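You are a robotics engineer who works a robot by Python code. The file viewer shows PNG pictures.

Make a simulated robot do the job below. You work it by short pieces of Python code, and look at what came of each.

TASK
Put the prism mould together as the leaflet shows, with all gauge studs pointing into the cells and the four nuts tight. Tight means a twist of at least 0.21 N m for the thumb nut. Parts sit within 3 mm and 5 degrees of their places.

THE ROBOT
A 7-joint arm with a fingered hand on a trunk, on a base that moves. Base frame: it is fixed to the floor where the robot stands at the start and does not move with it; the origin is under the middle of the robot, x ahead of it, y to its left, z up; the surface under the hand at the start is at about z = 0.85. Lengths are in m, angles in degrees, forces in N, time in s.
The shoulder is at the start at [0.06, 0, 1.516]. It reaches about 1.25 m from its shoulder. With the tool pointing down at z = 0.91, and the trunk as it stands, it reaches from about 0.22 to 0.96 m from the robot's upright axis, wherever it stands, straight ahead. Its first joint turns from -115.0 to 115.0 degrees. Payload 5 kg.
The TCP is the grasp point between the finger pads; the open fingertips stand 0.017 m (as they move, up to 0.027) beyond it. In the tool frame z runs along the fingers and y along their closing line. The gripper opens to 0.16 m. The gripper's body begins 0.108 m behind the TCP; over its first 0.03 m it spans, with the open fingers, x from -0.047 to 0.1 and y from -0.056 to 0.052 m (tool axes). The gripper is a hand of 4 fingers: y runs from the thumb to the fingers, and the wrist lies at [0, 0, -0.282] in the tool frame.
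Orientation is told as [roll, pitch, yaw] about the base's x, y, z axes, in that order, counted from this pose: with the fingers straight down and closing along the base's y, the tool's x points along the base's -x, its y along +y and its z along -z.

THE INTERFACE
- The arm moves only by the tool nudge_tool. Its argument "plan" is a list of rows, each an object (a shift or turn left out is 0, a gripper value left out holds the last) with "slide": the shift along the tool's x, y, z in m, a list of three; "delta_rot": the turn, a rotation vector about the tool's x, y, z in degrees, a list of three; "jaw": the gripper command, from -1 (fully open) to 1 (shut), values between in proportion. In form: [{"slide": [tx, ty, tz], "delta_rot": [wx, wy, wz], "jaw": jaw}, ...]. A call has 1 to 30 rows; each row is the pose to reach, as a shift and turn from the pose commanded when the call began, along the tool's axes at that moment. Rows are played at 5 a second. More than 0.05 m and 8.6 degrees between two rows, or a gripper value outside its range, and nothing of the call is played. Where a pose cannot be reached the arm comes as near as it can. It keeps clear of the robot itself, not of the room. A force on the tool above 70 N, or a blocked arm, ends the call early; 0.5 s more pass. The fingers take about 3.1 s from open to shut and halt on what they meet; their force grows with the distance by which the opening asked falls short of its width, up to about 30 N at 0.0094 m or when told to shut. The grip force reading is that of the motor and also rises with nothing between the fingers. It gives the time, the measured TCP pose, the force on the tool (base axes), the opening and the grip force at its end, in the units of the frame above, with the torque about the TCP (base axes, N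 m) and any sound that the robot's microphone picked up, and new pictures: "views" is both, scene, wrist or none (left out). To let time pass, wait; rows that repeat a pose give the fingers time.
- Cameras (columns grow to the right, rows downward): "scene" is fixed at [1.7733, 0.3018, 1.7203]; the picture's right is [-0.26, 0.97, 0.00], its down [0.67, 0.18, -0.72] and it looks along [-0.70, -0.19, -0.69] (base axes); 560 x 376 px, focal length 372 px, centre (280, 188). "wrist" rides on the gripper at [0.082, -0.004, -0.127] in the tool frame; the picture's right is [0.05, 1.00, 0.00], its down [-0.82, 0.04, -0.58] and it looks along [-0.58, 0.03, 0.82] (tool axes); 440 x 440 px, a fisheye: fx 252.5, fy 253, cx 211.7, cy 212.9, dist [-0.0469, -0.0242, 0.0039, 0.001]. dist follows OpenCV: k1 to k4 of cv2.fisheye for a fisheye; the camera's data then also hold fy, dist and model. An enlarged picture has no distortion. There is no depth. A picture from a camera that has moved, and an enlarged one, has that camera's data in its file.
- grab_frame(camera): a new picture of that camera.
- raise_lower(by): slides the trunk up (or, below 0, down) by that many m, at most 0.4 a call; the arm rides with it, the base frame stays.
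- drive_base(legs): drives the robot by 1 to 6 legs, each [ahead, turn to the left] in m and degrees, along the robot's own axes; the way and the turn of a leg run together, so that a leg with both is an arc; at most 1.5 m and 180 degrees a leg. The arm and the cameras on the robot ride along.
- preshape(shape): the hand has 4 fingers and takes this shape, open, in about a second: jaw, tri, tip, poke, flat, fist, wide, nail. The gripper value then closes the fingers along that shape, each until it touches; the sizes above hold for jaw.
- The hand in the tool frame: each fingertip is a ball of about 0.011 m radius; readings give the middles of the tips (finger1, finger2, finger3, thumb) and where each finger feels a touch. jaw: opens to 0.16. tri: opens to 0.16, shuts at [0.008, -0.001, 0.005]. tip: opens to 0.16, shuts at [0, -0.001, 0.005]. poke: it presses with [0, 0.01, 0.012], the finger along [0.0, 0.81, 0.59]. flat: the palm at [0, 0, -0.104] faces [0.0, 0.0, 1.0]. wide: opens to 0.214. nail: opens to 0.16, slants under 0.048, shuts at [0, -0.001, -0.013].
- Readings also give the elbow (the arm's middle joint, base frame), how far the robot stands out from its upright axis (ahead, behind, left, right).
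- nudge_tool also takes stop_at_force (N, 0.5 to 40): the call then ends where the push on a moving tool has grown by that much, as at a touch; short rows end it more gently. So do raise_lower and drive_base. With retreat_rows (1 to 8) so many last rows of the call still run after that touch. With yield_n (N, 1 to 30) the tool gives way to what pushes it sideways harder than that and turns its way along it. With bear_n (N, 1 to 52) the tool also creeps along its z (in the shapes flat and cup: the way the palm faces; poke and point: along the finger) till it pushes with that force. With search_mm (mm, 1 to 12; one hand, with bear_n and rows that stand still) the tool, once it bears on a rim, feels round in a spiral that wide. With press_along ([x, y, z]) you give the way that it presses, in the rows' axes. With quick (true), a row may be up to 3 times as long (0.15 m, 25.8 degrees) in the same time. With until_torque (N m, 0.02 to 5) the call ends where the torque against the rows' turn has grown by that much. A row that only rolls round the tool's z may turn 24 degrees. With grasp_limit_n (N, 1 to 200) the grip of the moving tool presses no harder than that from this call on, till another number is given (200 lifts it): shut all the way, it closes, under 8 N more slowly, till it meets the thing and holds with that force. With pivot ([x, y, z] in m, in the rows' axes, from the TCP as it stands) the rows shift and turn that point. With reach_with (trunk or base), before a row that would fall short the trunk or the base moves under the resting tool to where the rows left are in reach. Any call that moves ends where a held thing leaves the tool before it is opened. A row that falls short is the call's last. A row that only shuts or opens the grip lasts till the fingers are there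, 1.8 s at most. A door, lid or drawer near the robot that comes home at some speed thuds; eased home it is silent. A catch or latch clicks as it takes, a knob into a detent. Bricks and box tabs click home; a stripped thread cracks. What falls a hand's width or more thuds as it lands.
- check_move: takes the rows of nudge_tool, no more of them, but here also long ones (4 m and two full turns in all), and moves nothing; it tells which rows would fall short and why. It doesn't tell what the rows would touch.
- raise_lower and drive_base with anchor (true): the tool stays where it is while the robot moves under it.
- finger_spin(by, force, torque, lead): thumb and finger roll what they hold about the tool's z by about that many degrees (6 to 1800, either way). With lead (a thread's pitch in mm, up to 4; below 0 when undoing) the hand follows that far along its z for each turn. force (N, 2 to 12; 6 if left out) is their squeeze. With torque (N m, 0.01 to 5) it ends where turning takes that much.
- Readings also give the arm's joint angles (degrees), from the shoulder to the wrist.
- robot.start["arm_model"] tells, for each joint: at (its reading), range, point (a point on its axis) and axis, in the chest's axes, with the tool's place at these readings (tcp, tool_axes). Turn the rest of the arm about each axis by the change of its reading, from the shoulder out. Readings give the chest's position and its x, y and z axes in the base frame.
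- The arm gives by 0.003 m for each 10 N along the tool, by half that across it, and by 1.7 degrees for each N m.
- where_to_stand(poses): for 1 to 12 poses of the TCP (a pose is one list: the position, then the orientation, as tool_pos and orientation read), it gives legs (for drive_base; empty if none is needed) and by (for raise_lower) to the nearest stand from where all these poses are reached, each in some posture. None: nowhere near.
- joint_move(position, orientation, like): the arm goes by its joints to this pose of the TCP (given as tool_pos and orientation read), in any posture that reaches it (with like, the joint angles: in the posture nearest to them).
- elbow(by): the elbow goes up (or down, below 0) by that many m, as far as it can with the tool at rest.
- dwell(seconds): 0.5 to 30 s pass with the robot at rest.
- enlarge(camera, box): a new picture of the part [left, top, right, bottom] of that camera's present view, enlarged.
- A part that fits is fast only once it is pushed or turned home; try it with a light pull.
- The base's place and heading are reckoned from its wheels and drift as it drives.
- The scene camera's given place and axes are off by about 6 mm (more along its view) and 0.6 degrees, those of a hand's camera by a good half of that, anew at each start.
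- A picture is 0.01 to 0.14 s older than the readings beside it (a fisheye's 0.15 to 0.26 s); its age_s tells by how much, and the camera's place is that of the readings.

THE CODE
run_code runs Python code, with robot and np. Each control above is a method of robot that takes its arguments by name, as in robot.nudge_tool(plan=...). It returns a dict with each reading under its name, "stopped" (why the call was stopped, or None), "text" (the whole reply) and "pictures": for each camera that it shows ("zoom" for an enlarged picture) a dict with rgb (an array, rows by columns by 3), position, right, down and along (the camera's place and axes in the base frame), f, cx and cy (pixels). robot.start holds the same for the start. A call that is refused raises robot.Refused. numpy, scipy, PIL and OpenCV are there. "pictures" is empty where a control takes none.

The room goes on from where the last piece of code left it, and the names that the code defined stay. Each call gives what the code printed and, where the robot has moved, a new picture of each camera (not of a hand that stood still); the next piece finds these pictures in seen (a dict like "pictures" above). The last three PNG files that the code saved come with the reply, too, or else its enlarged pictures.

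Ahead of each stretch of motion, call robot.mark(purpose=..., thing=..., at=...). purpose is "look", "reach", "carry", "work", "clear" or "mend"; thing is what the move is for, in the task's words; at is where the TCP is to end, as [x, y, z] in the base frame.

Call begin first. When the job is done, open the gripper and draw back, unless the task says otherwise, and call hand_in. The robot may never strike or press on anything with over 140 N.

Request:
begin()

```text
The code runs in /workdir/runs/start0.
clock: 0.0
tool_pos: [0.5266, -0.2951, 1.1656]
orientation: [0.0, -0.1, 0.0]
wrist_force: [-0.1, 0.0, 0.9]
moment: [0.01, 0.03, 0.0]
opening: 0.1601
gripper_force: 0.1
shape: jaw
fingertips: [[0.0295, 0.0898, 0.0068], [-0.0002, 0.0895, 0.0068], [-0.0302, 0.0903, 0.0074], [-0.0002, -0.0927, 0.0035]]
joint angles: [36.3, 40.6, 4.7, 119.9, -9.0, 19.8, -114.2]
elbow: [0.3476, -0.2097, 1.8658]
trunk travel left (down, up): [-0.871, 0.119]
robot x, y, heading: [0.0009, 0.0021, -0.0]
stands out: [0.592, 0.31, 0.35, 0.403]
chest position: [-0.0001, -0.0001, 1.5164]
chest axes: [[1.0, 0.0, -0.0001], [0.0, 1.0, 0.0001], [0.0001, -0.0001, 1.0]]
at 0 s; pictures: scene, wrist
```

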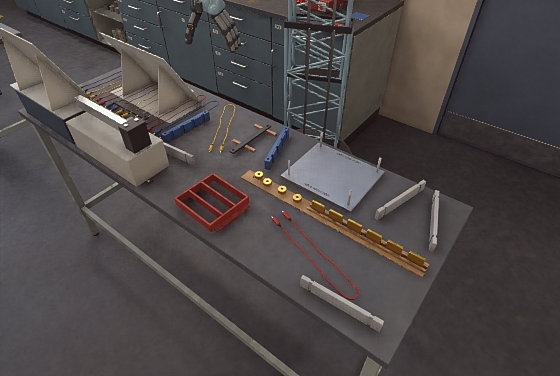

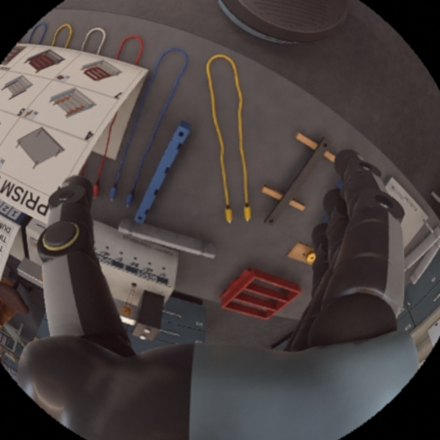

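```python
from PIL import Image
import json
print(robot.start.keys())
print(robot.start['arm_model'])
for k,p in robot.start['pictures'].items():
    print(k,{a:b for a,b in p.items() if a!='rgb'})
def save(p,n): Image.fromarray(p['rgb']).save(n)
r=robot.enlarge(camera='wrist',box=[0,30,160,240]);save(r['pictures']['zoom'],'a.png');print(r['pictures']['zoom']['rgb'].shape, r['text'])
r=robot.enlarge(camera='scene',box=[160,100,460,340]);save(r['pictures']['zoom'],'b.png');print(r['pictures']['zoom']['rgb'].shape)
r=robot.enlarge(camera='scene',box=[0,10,240,200]);save(r['pictures']['zoom'],'c.png')
```

```text
dict_keys(['stopped', 'text', 'clock', 'tool_pos', 'orientation', 'wrist_force', 'moment', 'opening', 'gripper_force', 'shape', 'fingertips', 'joint angles', 'elbow', 'trunk travel left (down, up)', 'robot x, y, heading', 'stands out', 'chest position', 'chest axes', 'pictures', 'arm_model'])
{'at': [36.3, 40.64, 4.74, 119.89, -9.02, 19.79, -114.21], 'range': [[-112.0, 112.0], [-18.0, 155.0], [-147.0, 147.0], [2.0, 147.0], [-164.0, 164.0], [-115.0, 115.0], [-172.0, 172.0]], 'point': [[0.0599, 0.0001, -0.0999], [0.0599, 0.0001, 0.0001], [0.1385, -0.0576, 0.1137], [0.3503, -0.2088, 0.3509], [0.4298, -0.2519, 0.2266], [0.5267, -0.2952, -0.0682], [0.5267, -0.2952, -0.1382]], 'axis': [[0.0001, -0.0001, -1.0], [0.592, 0.8059, 0.0], [0.5248, -0.3855, 0.7589], [0.5395, 0.8403, 0.0538], [0.3094, -0.1384, -0.9408], [0.41, 0.9121, 0.0007], [0.0005, 0.0005, -1.0]], 'slides': [False, False, False, False, False, False, False], 'tcp': [0.5269, -0.2951, -0.3499], 'tool_axes': [[-1.0, -0.0001, -0.0005], [-0.0001, 1.0, 0.0005], [0.0005, 0.0005, -1.0]]}
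scene {'position': array([1.7733, 0.3018, 1.7203]), 'right': array([-0.2595,  0.9657,  0.    ]), 'down': array([ 0.6653,  0.1788, -0.7249]), 'along': array([-0.7   , -0.1881, -0.6889]), 'f': 371.5, 'cx': 280.0, 'cy': 188.0, 'age_s': 0.052}
wrist {'position': array([ 0.4446, -0.299 ,  1.2924]), 'right': array([-5.100e-02,  9.987e-01,  6.000e-04]), 'down': array([0.8154, 0.0412, 0.5775]), 'along': array([ 0.5767,  0.0299, -0.8163]), 'f': 252.5, 'cx': 211.7, 'cy': 212.9, 'fy': 253.0, 'dist': array([-0.0469, -0.0242,  0.0039,  0.001 ]), 'model': 'fisheye', 'age_s': 0.167}
(440, 440, 3) 0.76 times; it has an f, cx and cy of its own
(376, 560, 3)
at 0 s; pictures: a.png, b.png, c.png
```

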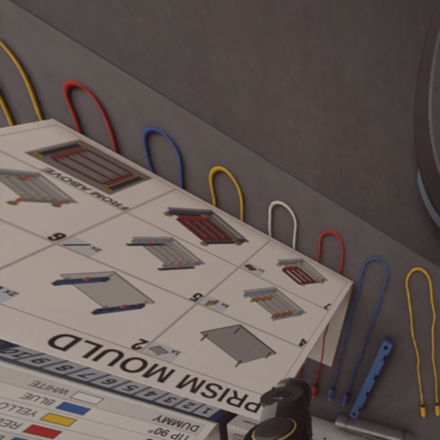

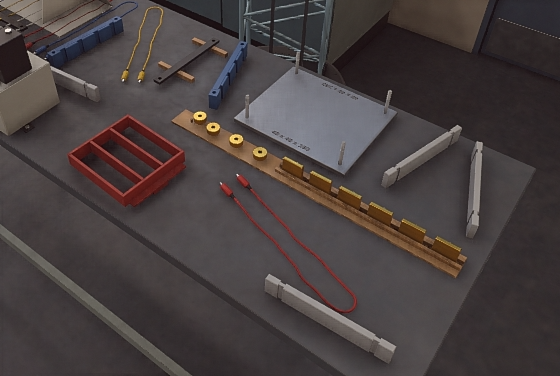

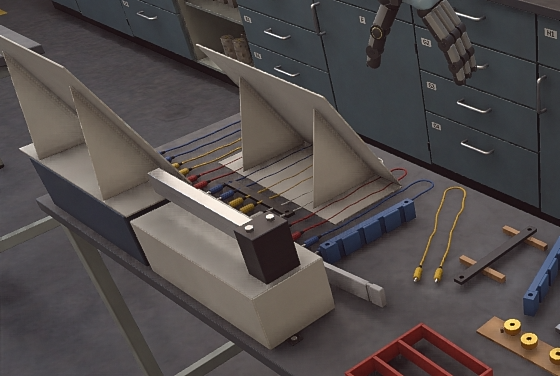

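```python
import cv2
def zoom(cam,box,name=None,rot=0):
    r=robot.enlarge(camera=cam,box=[int(b) for b in box]);p=r['pictures']['zoom']
    if name:
        im=Image.fromarray(p['rgb'])
        if rot: im=im.rotate(rot,expand=True)
        im=im.resize((im.width*2,im.height*2),Image.LANCZOS)
        im.save(name)
    return p
z1=zoom('wrist',[40,50,130,140],'a.png',180)
z2=zoom('wrist',[0,90,100,190],'b.png',180)
z3=zoom('wrist',[0,40,80,120],'c.png',180)
print({a:b for a,b in z1.items() if a!='rgb'})
```

```text
{'position': array([ 0.4446, -0.299 ,  1.2924]), 'right': array([-5.100e-02,  9.987e-01,  6.000e-04]), 'down': array([0.8154, 0.0412, 0.5775]), 'along': array([ 0.5767,  0.0299, -0.8163]), 'f': 556.5, 'cx': 634.2, 'cy': 606.7, 'age_s': 0.167}
at 0 s; pictures: a.png, b.png, c.png
```

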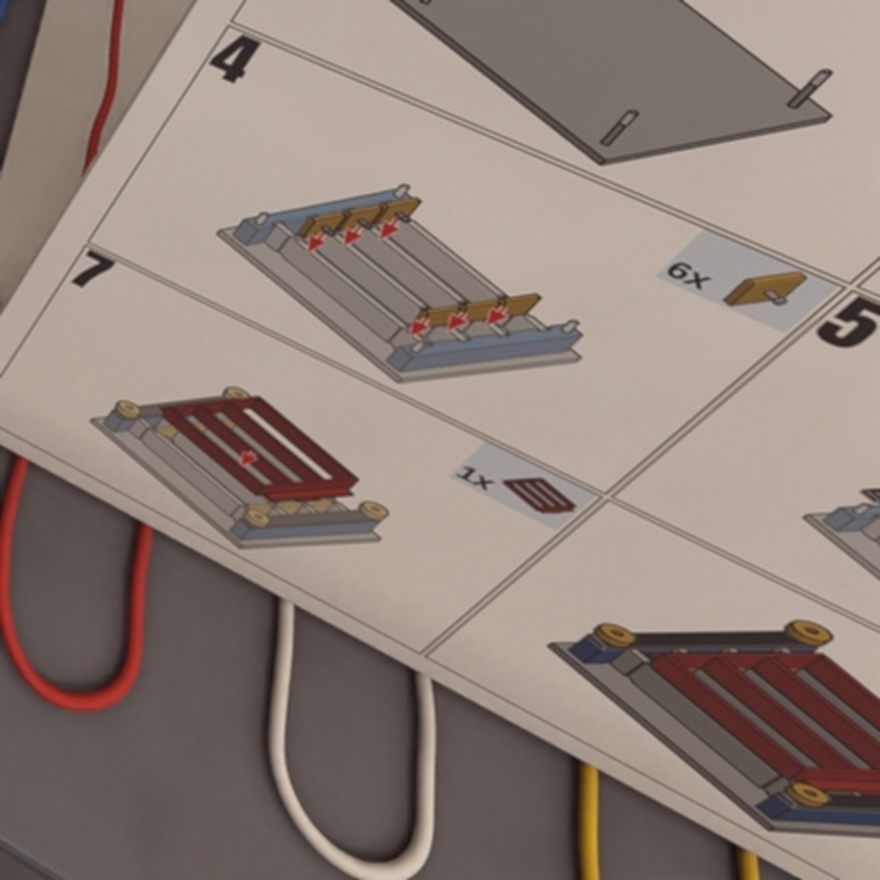

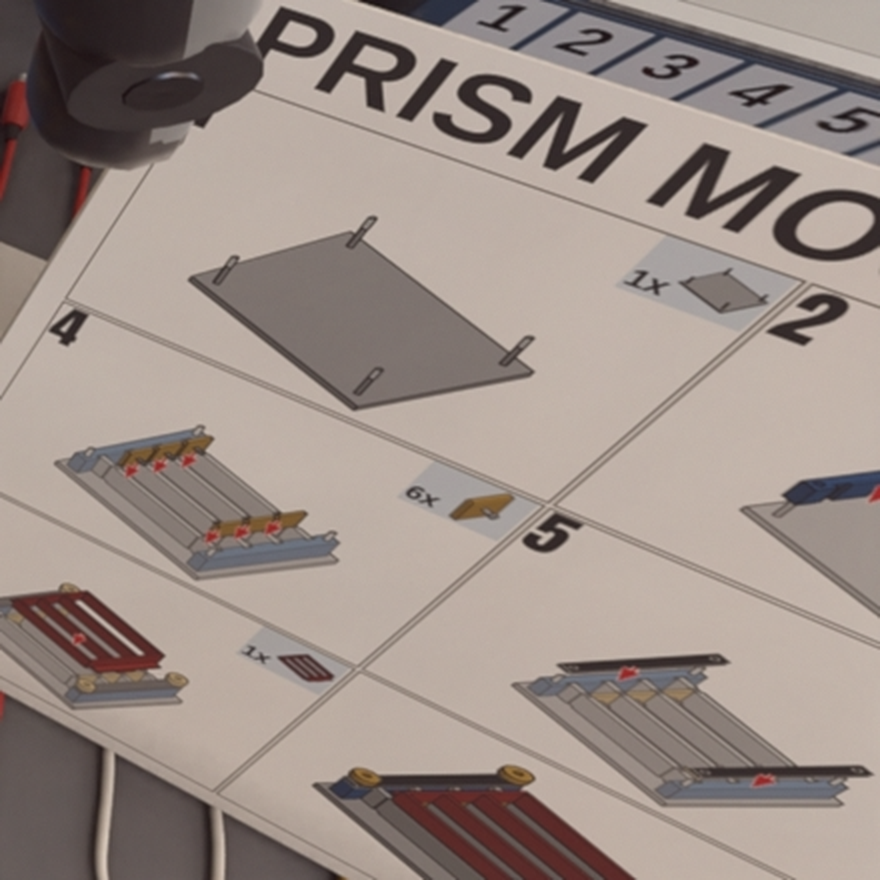

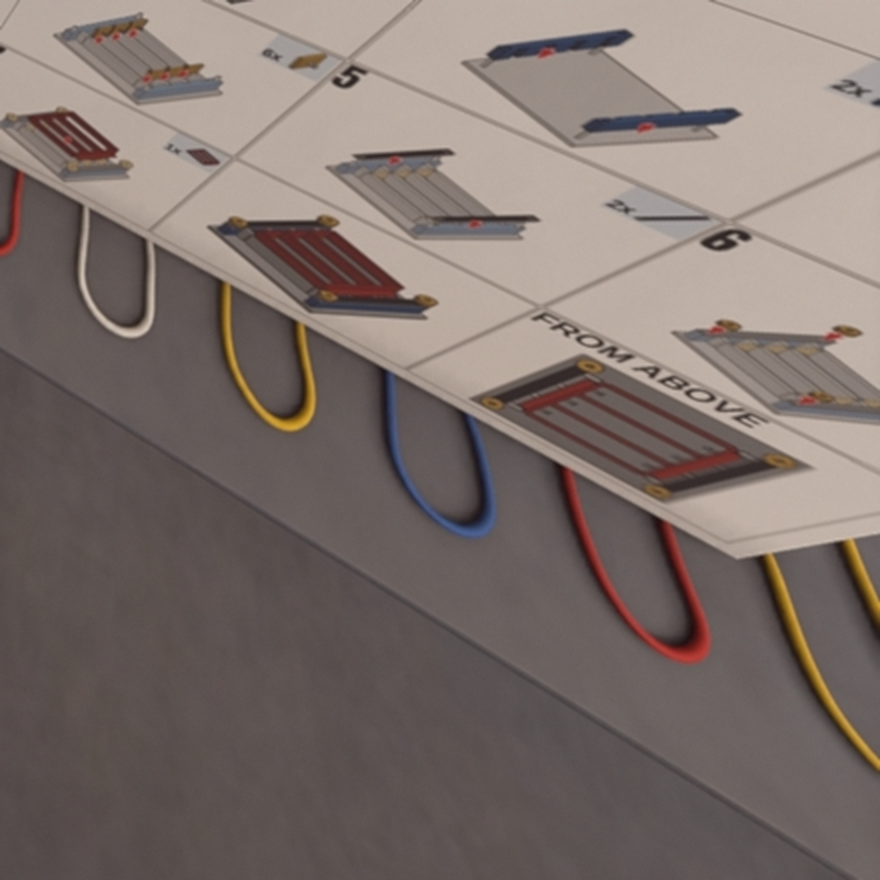

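```python
def nrm(p,u,v):
    u=439.5-(u/2);v=439.5-(v/2)
    return [(u-p['cx'])/p['f'],(v-p['cy'])/p['f']]
src=np.array([nrm(z1,850,288),nrm(z1,607,497),nrm(z1,232,25),nrm(z1,90,243),nrm(z3,728,220),nrm(z3,538,305),nrm(z2,806,284),nrm(z1,427,655),nrm(z3,408,369)])
W,H=640,440
dst=np.array([[1,1],[1,2],[0,1],[0,2],[2,1],[2,2],[1,0],[1,3],[2,3]],float)*[W,H]+[30,120]
Hm,_=cv2.findHomography(dst,src)
out=np.zeros((3*H+160,3*W+60,3),np.uint8);best=np.zeros(out.shape[:2])
for y in range(30,220,22):
  for x in range(0,130,22):
    try: p=zoom('wrist',[x,y,x+40,y+40])
    except Exception as e: print(e);continue
    K=np.array([[p['f'],0,p['cx']],[0,p['f'],p['cy']],[0,0,1]])
    M=K@Hm
    w=cv2.warpPerspective(p['rgb'],M,(out.shape[1],out.shape[0]),flags=cv2.INTER_CUBIC|cv2.WARP_INVERSE_MAP)
    m=np.zeros(p['rgb'].shape[:2],np.float32);m[2:-2,2:-2]=p['f']
    m=cv2.warpPerspective(m,M,(out.shape[1],out.shape[0]),flags=cv2.INTER_NEAREST|cv2.WARP_INVERSE_MAP)
    s=m>best;out[s]=w[s];best[s]=m[s]
Image.fromarray(out).save('a.png')
leaf=out
```

```text
at 0 s; pictures: a.png
```

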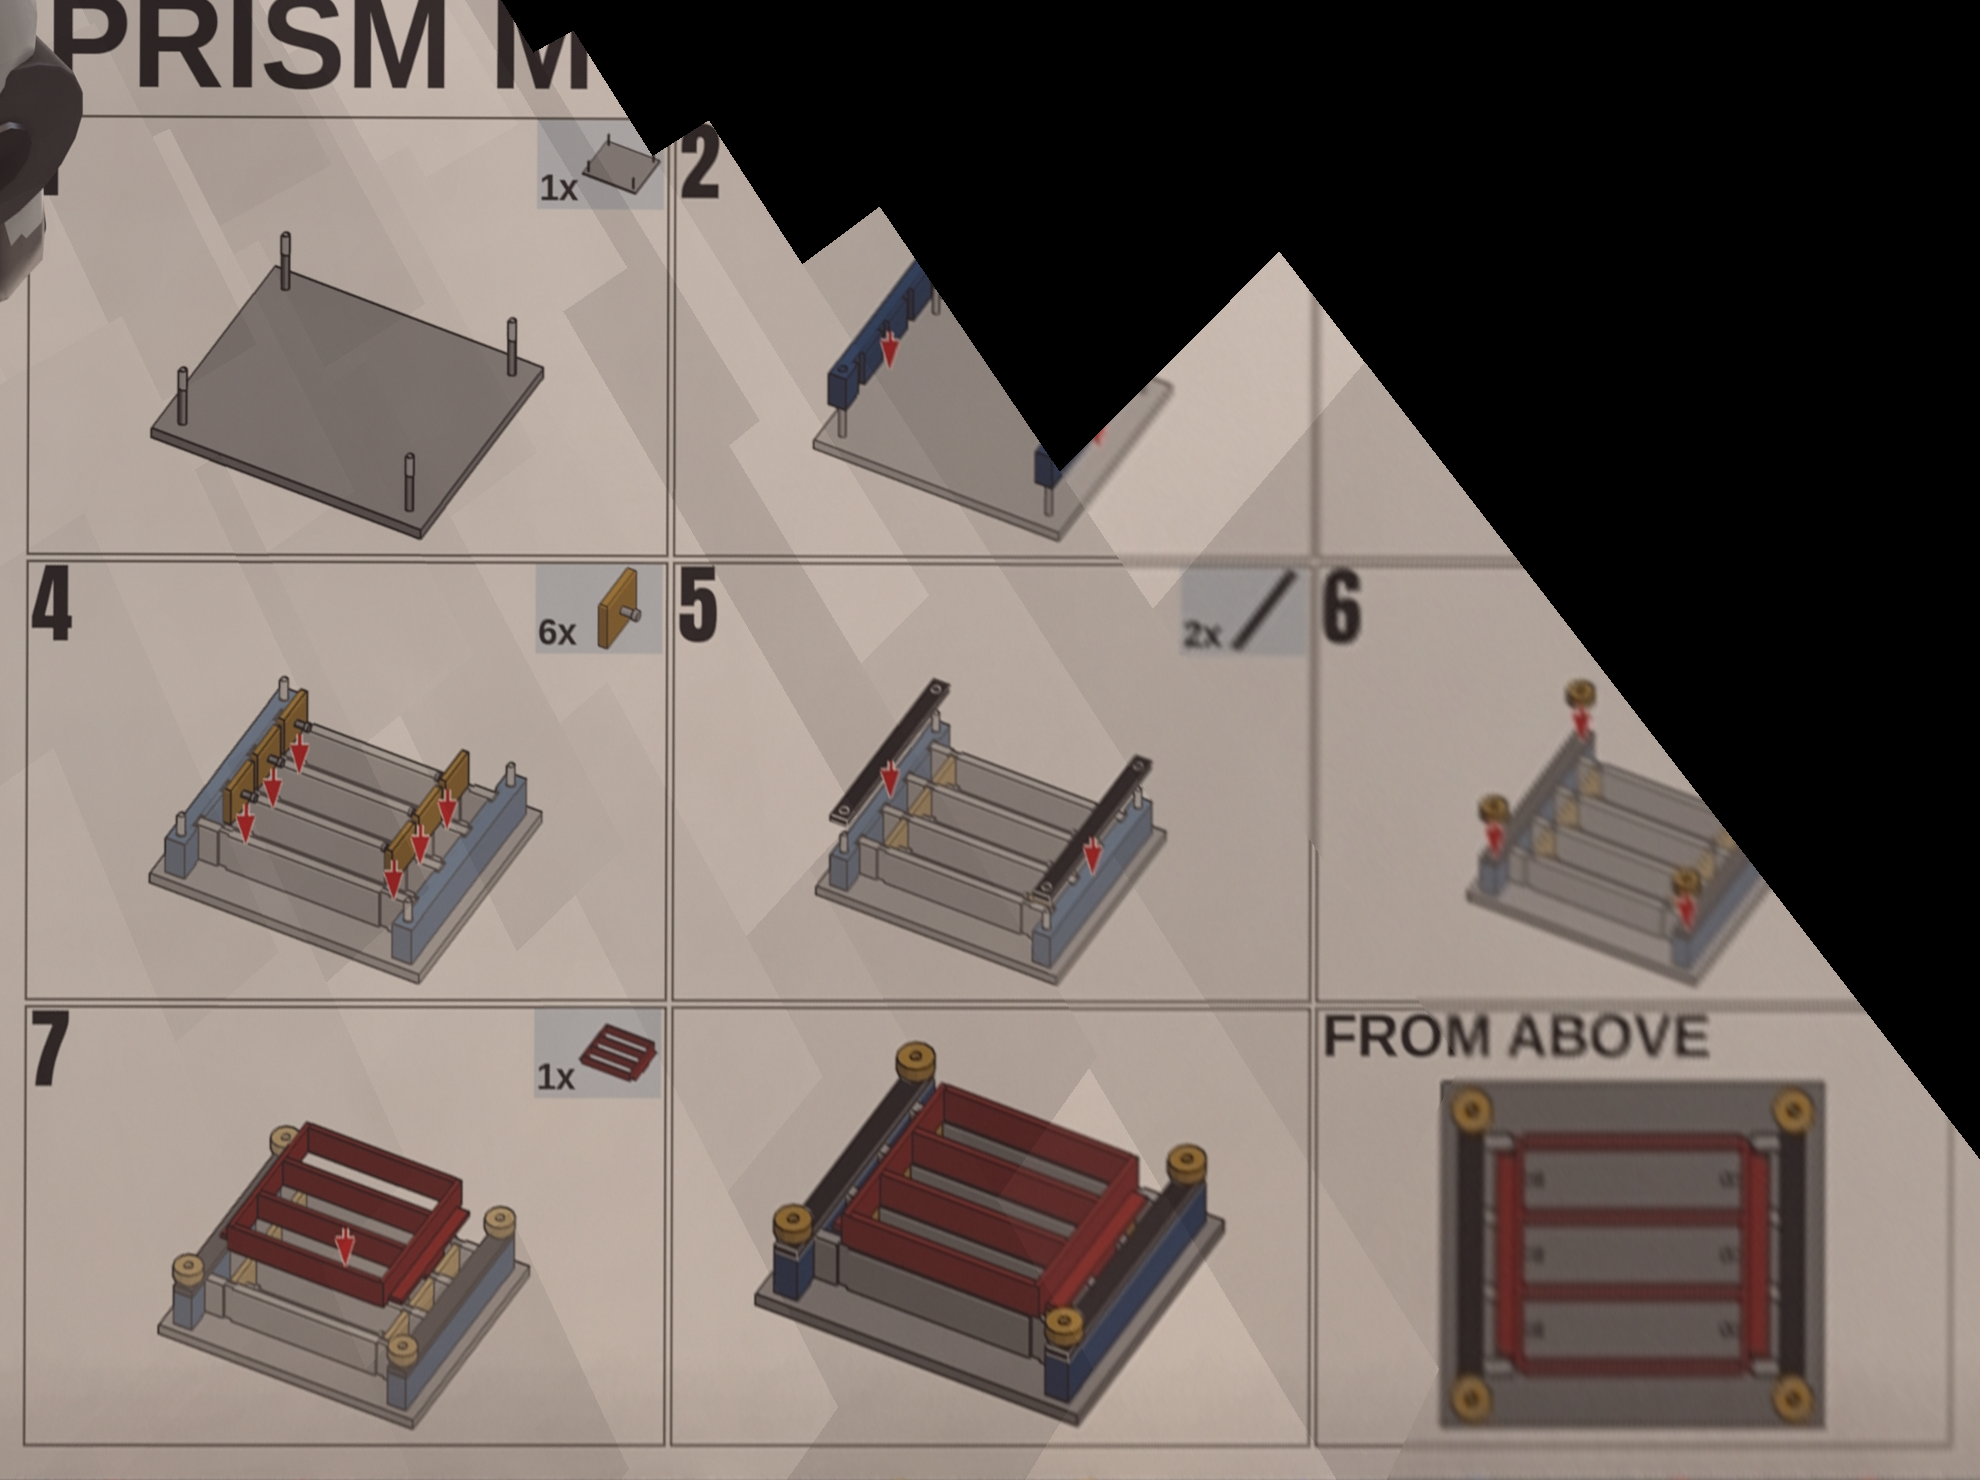

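```python
s1=zoom('scene',[270,125,400,215],'a.png')
s2=zoom('scene',[300,190,440,285],'b.png')
s3=zoom('scene',[200,100,310,180],'c.png')
```

```text
at 0 s; pictures: a.png, b.png, c.png
```

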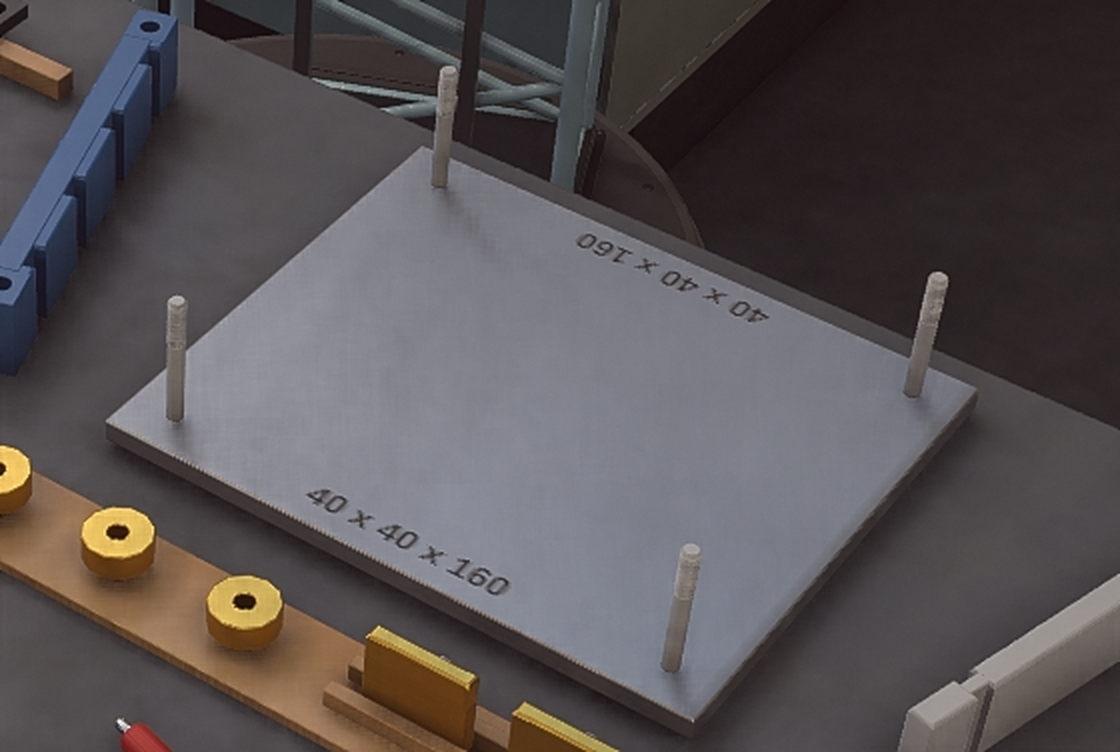

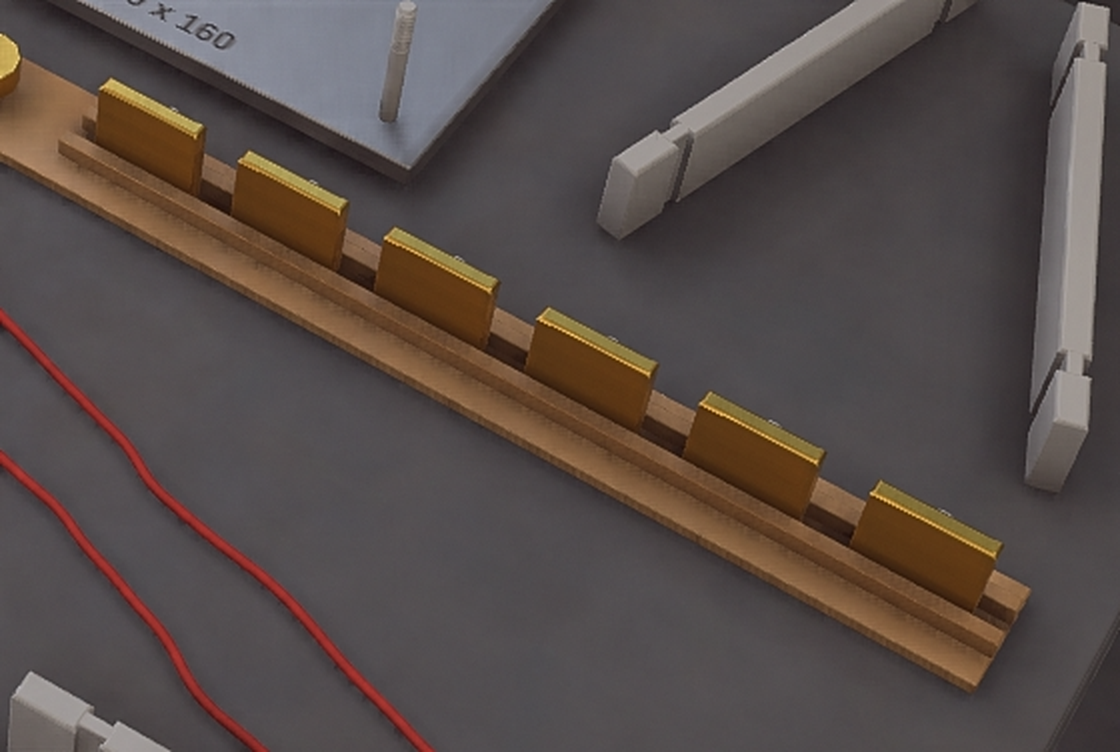

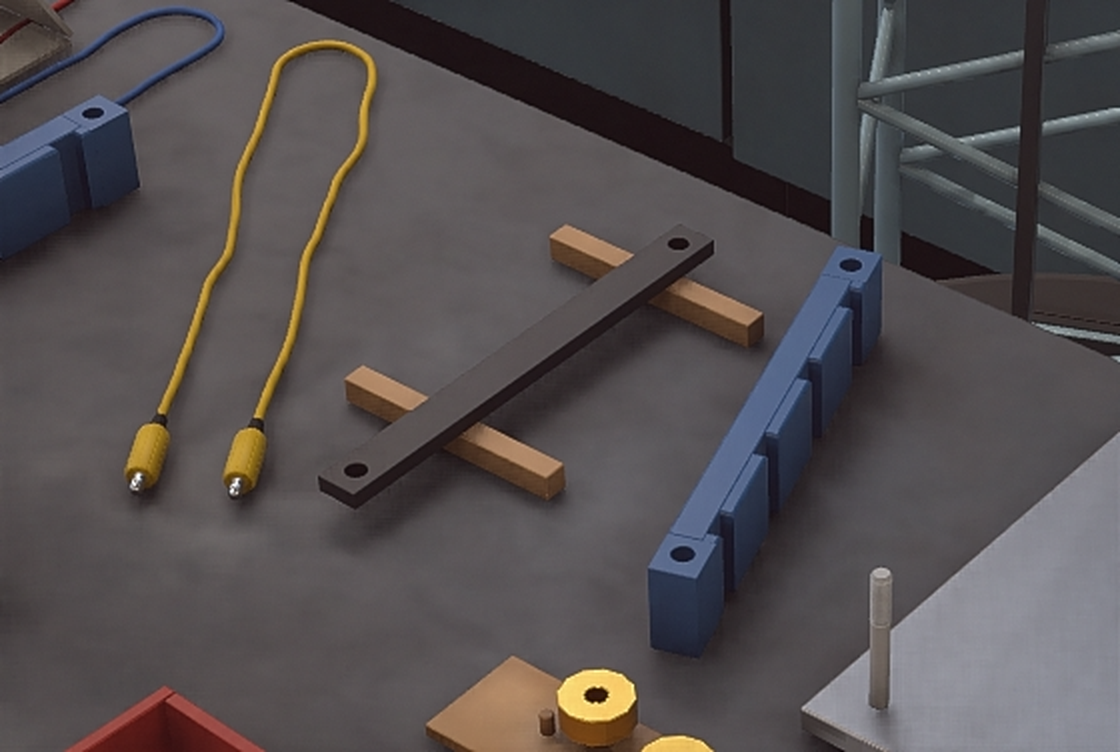

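```python
s4=zoom('scene',[165,160,285,240],'a.png')
s5=zoom('scene',[350,170,470,255],'b.png')
s6=zoom('scene',[120,95,230,175],'c.png')
```

```text
at 0 s; pictures: a.png, b.png, c.png
```

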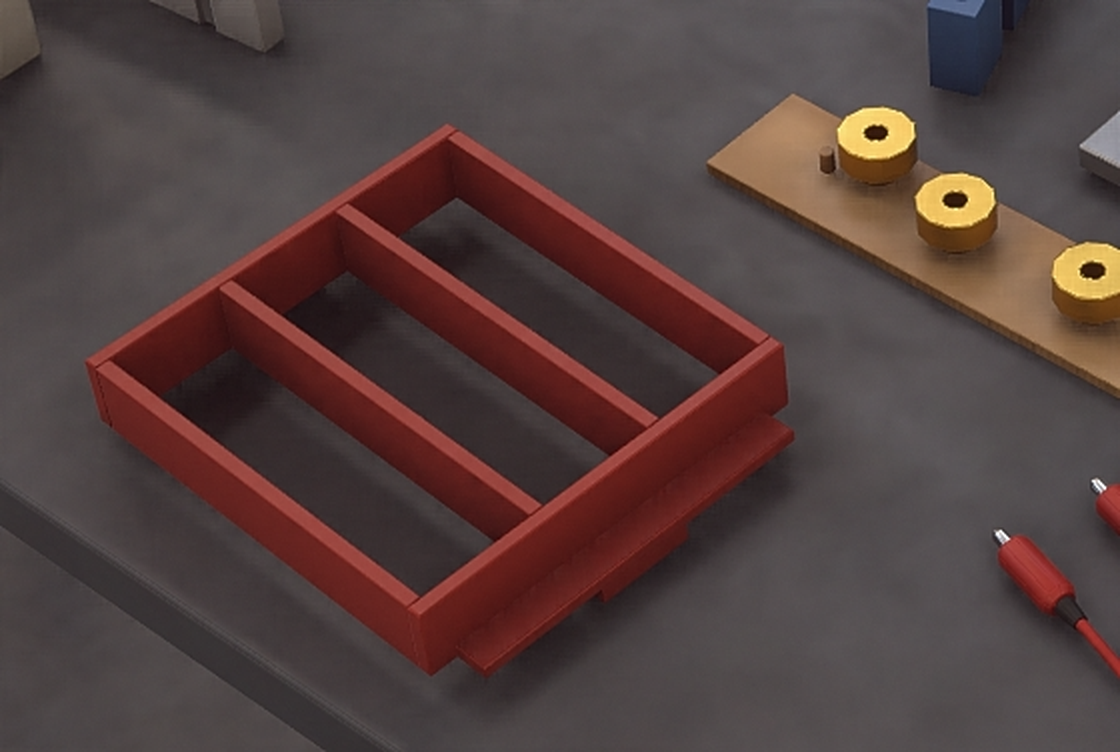

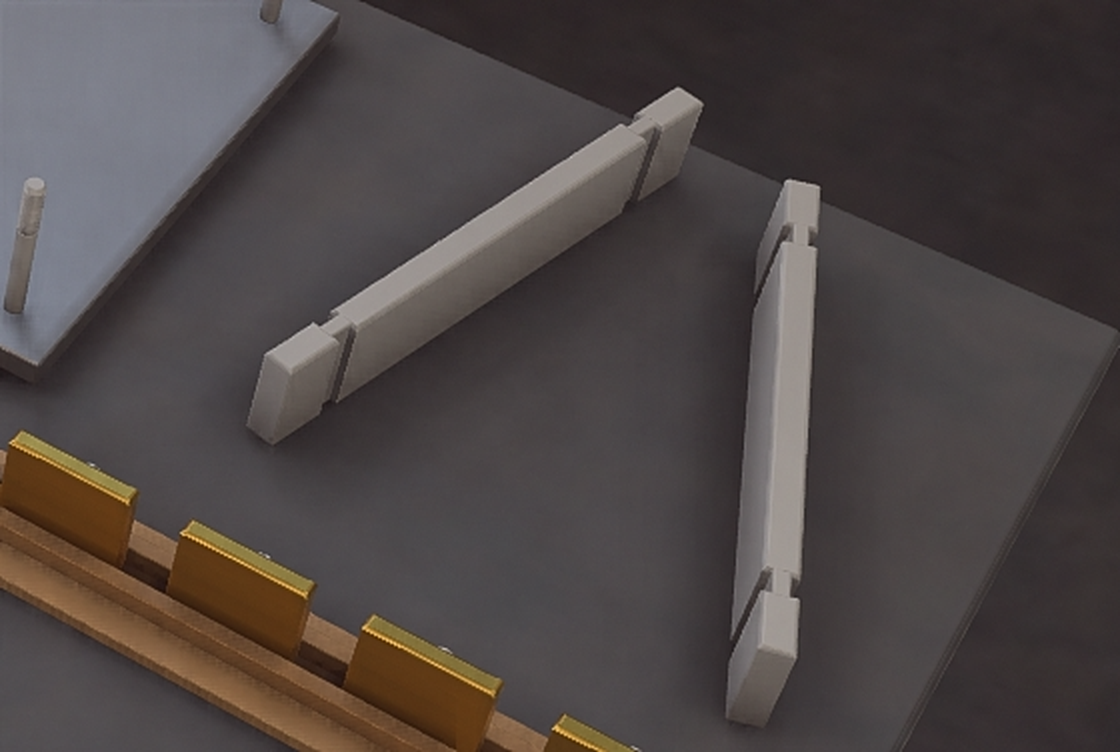

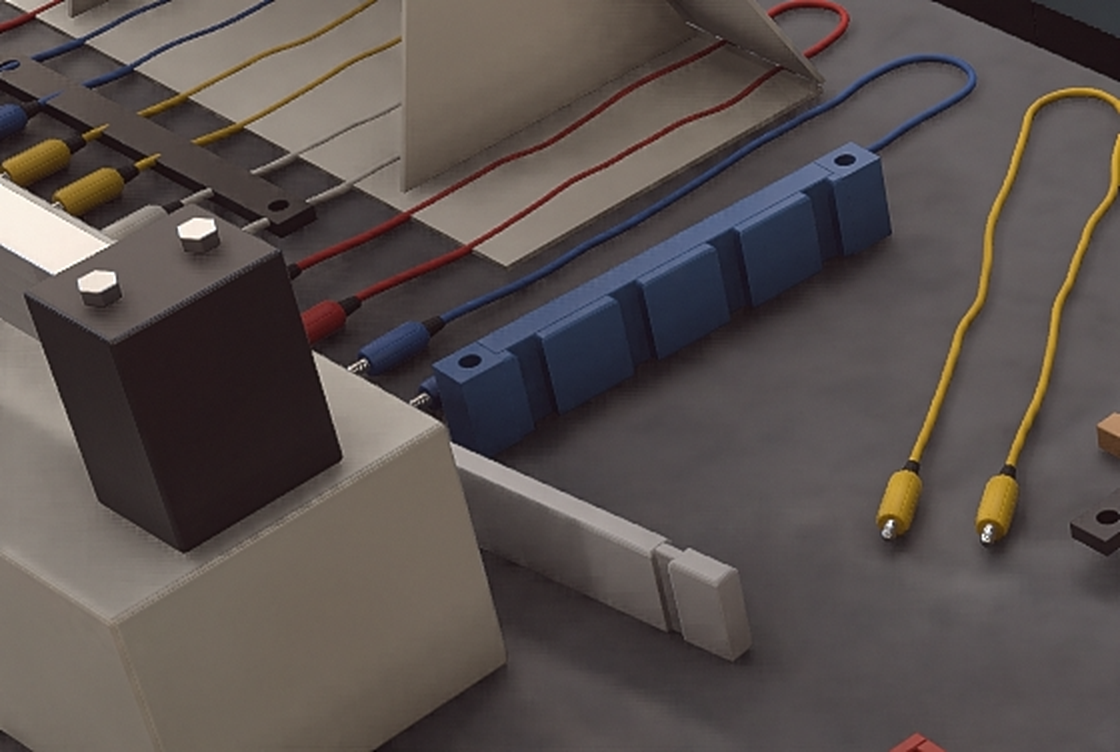

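```python
w1=zoom('wrist',[90,110,230,270],'a.png')
w2=zoom('wrist',[240,115,360,235],'b.png')
w3=zoom('wrist',[210,225,330,330],'c.png')
```

```text
at 0 s; pictures: a.png, b.png, c.png
```

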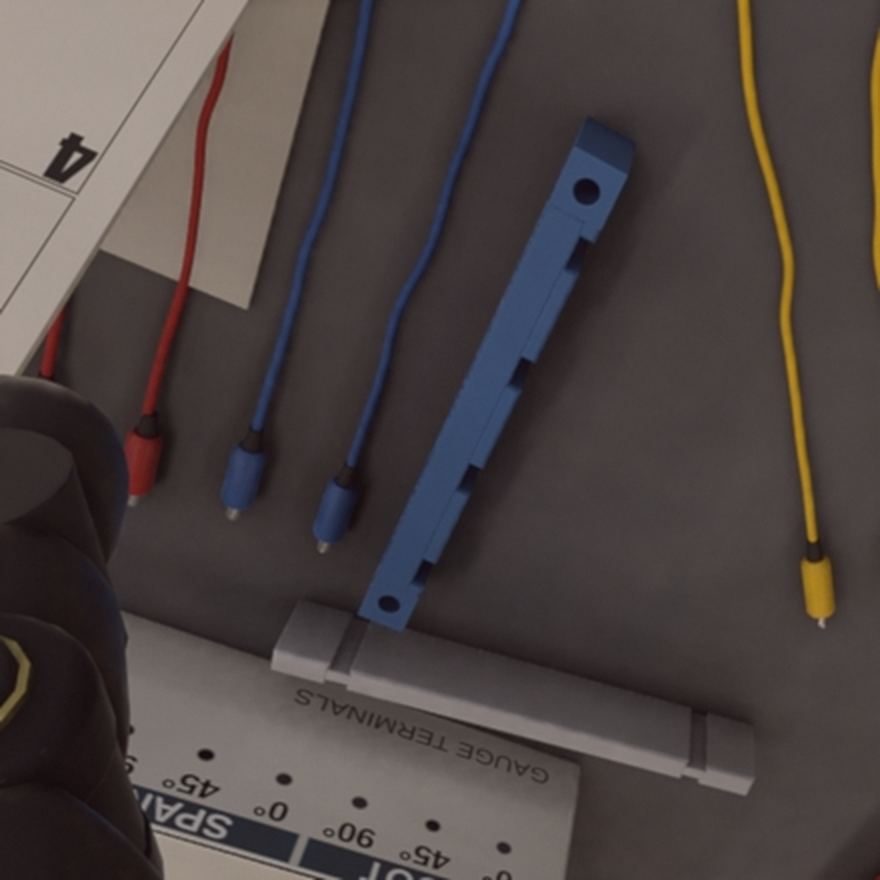

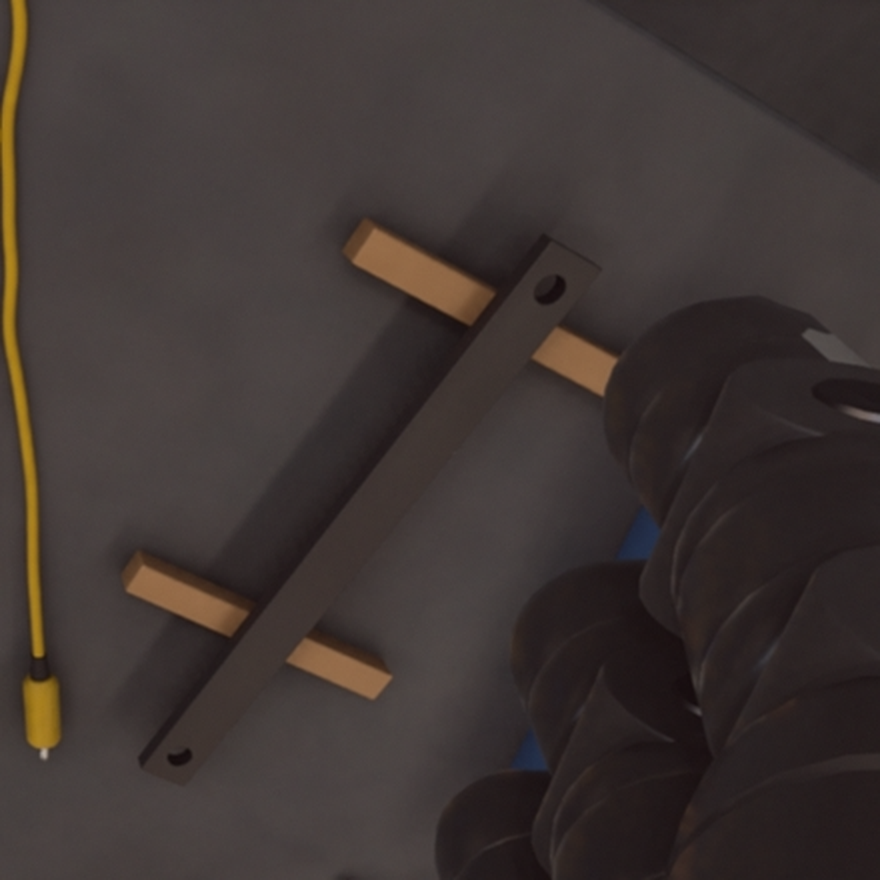

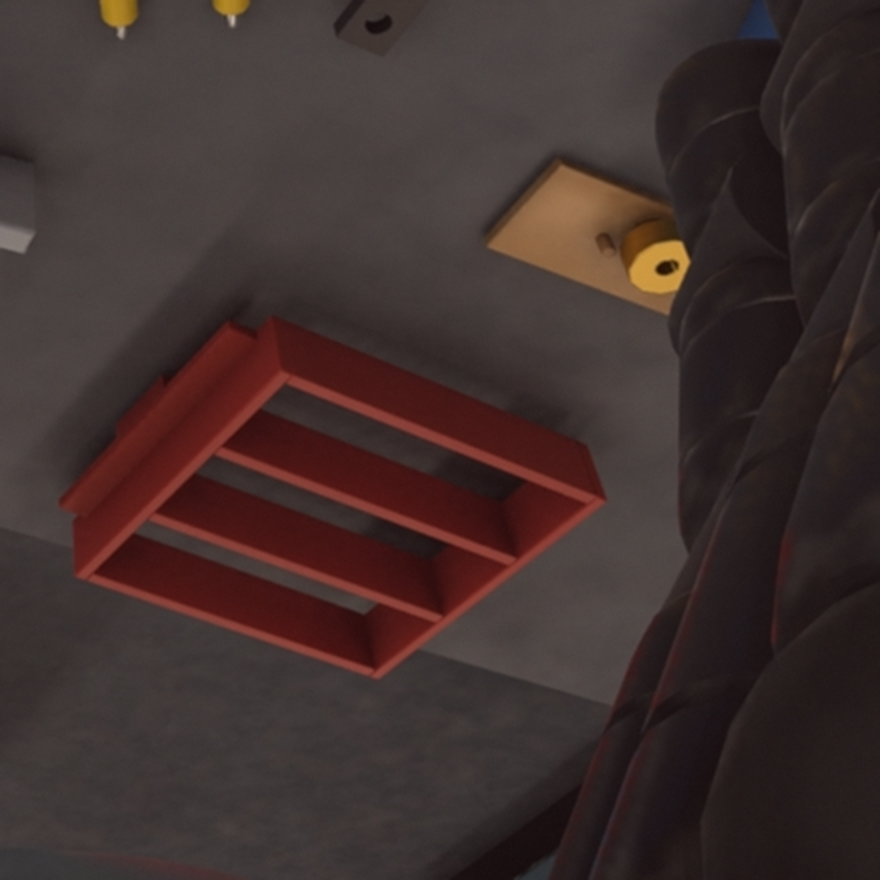

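```python
s7=zoom('scene',[70,75,170,142],'a.png')
s8=zoom('scene',[90,85,150,125],'b.png')
s9=zoom('scene',[290,260,400,340],'c.png')
```

```text
at 0 s; pictures: a.png, b.png, c.png
```

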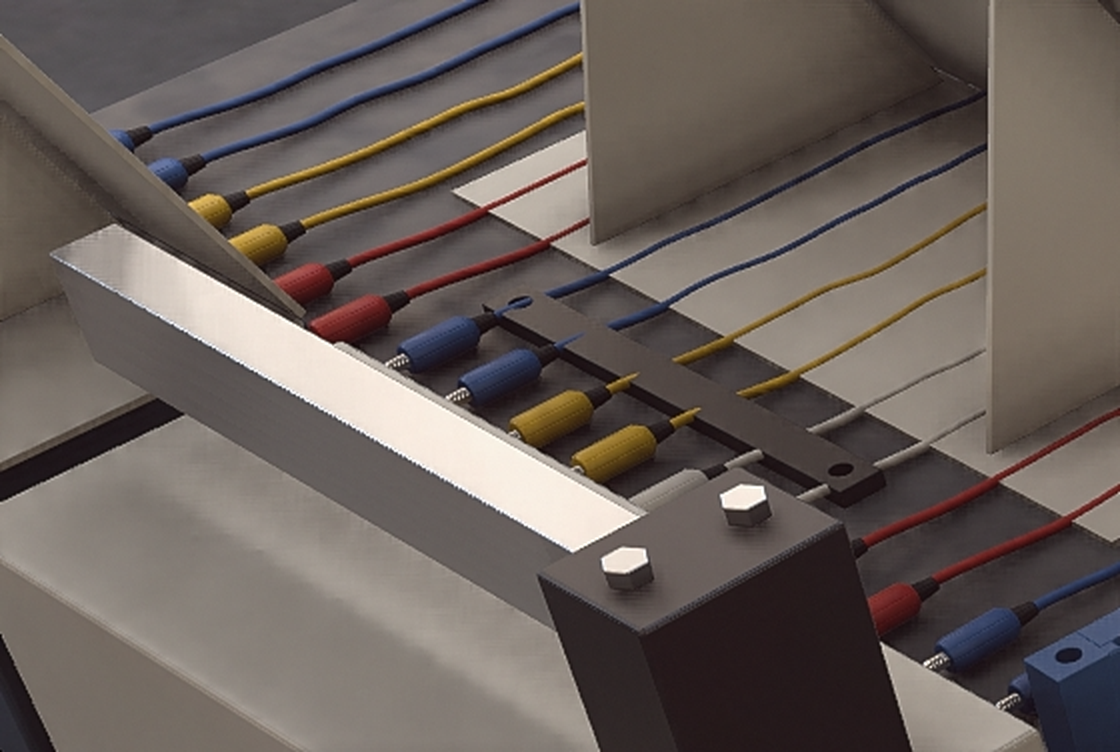

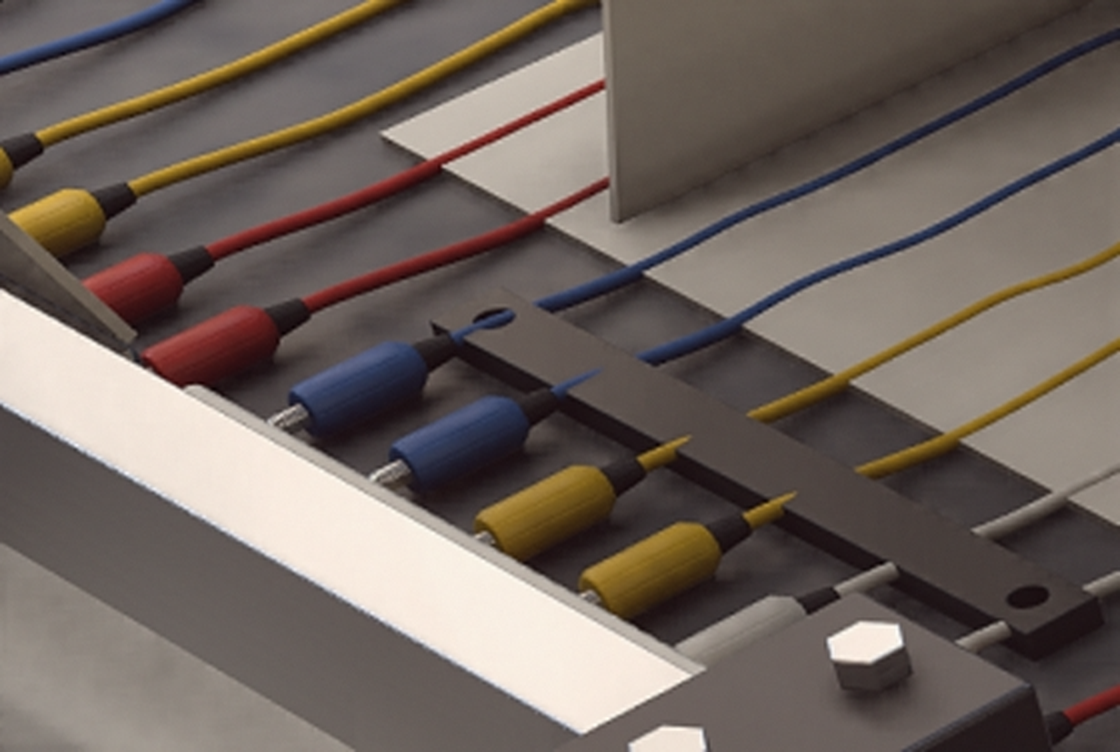

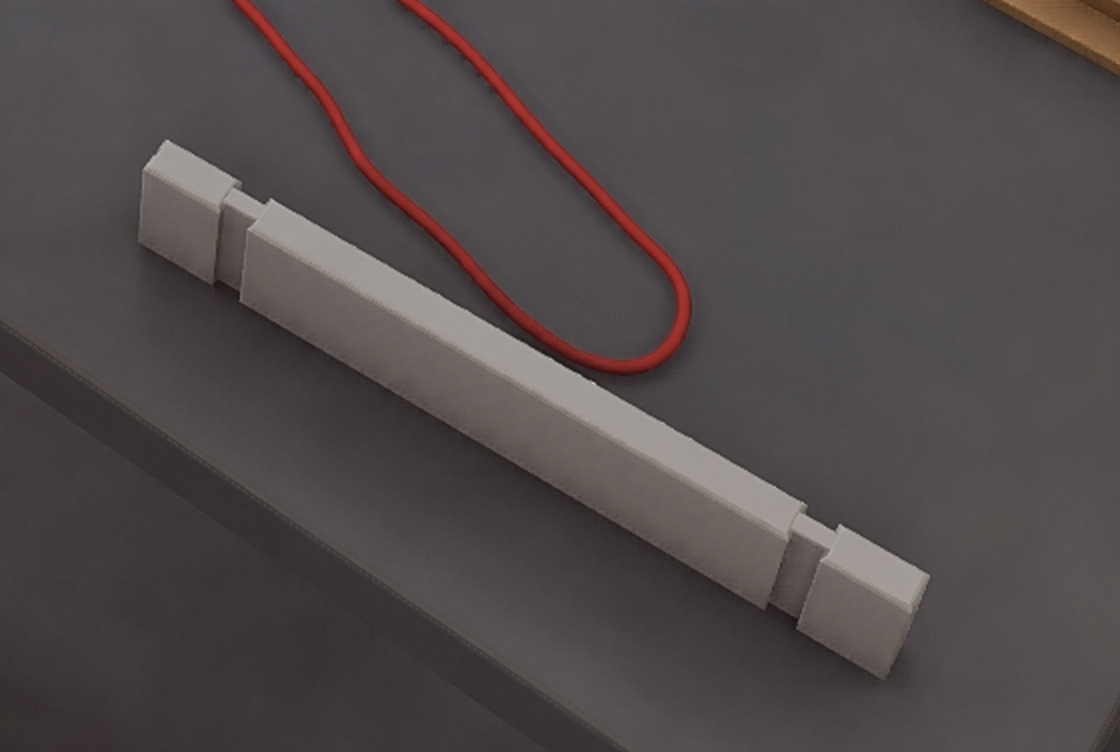

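```python
from scipy.spatial.transform import Rotation as Rot
from scipy.optimize import least_squares
np.set_printoptions(precision=4,suppress=True,linewidth=160)
def ray(p,u,v,s=2):
    u=(u+0.5)/s-0.5;v=(v+0.5)/s-0.5
    d=p['right']*(u-p['cx'])/p['f']+p['down']*(v-p['cy'])/p['f']+p['along']
    return p['position'],d/np.linalg.norm(d)
def onz(p,u,v,z,s=2):
    o,d=ray(p,u,v,s);return o+d*(z-o[2])/d[2]
def tri(*obs):
    A=np.zeros((3,3));b=np.zeros(3);R=[]
    for ob in obs:
        o,d=ray(*ob);M=np.eye(3)-np.outer(d,d);A+=M;b+=M@o;R.append((o,M))
    x=np.linalg.solve(A,b);return x,[round(np.linalg.norm(M@(x-o)),4) for o,M in R]
print('bar h1',tri((s3,677,243),(w2,549,289)))
print('bar h2',tri((s3,355,470),(w2,179,756)))
print('blue h1',tri((s6,845,160),(w1,586,191)))
print('blue h2',tri((s6,469,361),(w1,389,603)))
print('nut1',tri((s4,876,132),(w3,666,267)))
print('hop',tri((s4,449,125),(w3,284,376)),tri((s4,86,362),(w3,76,576)),tri((s4,783,345),(w3,606,499)),tri((s4,419,617),(w3,379,679)))
print('board corner',tri((s4,708,164),(w3,488,246)))
S0=robot.start['pictures']['scene']
def topview(pics,z,x0,x1,y0,y1,res=0.001):
    xs=np.arange(x1,x0,-res);ys=np.arange(y1,y0,-res)
    X,Y=np.meshgrid(xs,ys,indexing='ij')
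    P=np.stack([X,Y,np.full_like(X,z)],-1)
    out=np.zeros(X.shape+(3,),np.uint8)
    for p in pics:
        D=P-p['position'];c=D@p['along']
        u=(D@p['right'])/c*p['f']+p['cx'];v=(D@p['down'])/c*p['f']+p['cy']
        w=cv2.remap(p['rgb'],u.astype('f4'),v.astype('f4'),cv2.INTER_CUBIC)
        m=(u>1)&(v>1)&(u<p['rgb'].shape[1]-2)&(v<p['rgb'].shape[0]-2)&(c>0)
        out[m]=w[m]
    return out
tv=topview([S0,s1,s2,s3,s4,s5,s6,s7,s9],0.85,0.2,1.4,-1.3,0.8,0.00125)
for x in np.arange(0.2,1.41,0.1):
    r=int((1.4-x)/0.00125);cv2.line(tv,(0,r),(tv.shape[1],r),(0,140,0),1);cv2.putText(tv,'%.1f'%x,(2,r-2),0,0.5,(255,255,0),1)
for y in np.arange(-1.3,0.81,0.1):
    c=int((0.8-y)/0.00125);cv2.line(tv,(c,0),(c,tv.shape[0]),(0,140,0),1);cv2.putText(tv,'%.1f'%y,(c+2,14),0,0.5,(255,255,0),1)
Image.fromarray(tv).save('a.png')
```

```text
bar h1 (array([ 0.574 , -0.0749,  0.871 ]), [np.float64(0.002), np.float64(0.002)])
bar h2 (array([ 0.7567, -0.1537,  0.8701]), [np.float64(0.0016), np.float64(0.0016)])
blue h1 (array([ 0.571 , -0.3419,  0.8913]), [np.float64(0.001), np.float64(0.001)])
blue h2 (array([ 0.7495, -0.4297,  0.8897]), [np.float64(0.0001), np.float64(0.0001)])
nut1 (array([ 0.8656, -0.0199,  0.8745]), [np.float64(0.0022), np.float64(0.0022)])
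hop (array([ 0.918 , -0.1646,  0.8902]), [np.float64(0.0016), np.float64(0.0016)]) (array([ 1.0606, -0.2372,  0.888 ]), [np.float64(0.0012), np.float64(0.0012)]) (array([ 0.9928, -0.0125,  0.8881]), [np.float64(0.0021), np.float64(0.0021)]) (array([ 1.1373, -0.0841,  0.8883]), [np.float64(0.0015), np.float64(0.0015)])
board corner (array([ 0.8774, -0.0825,  0.8547]), [np.float64(0.0019), np.float64(0.0019)])
at 0 s; pictures: a.png
```

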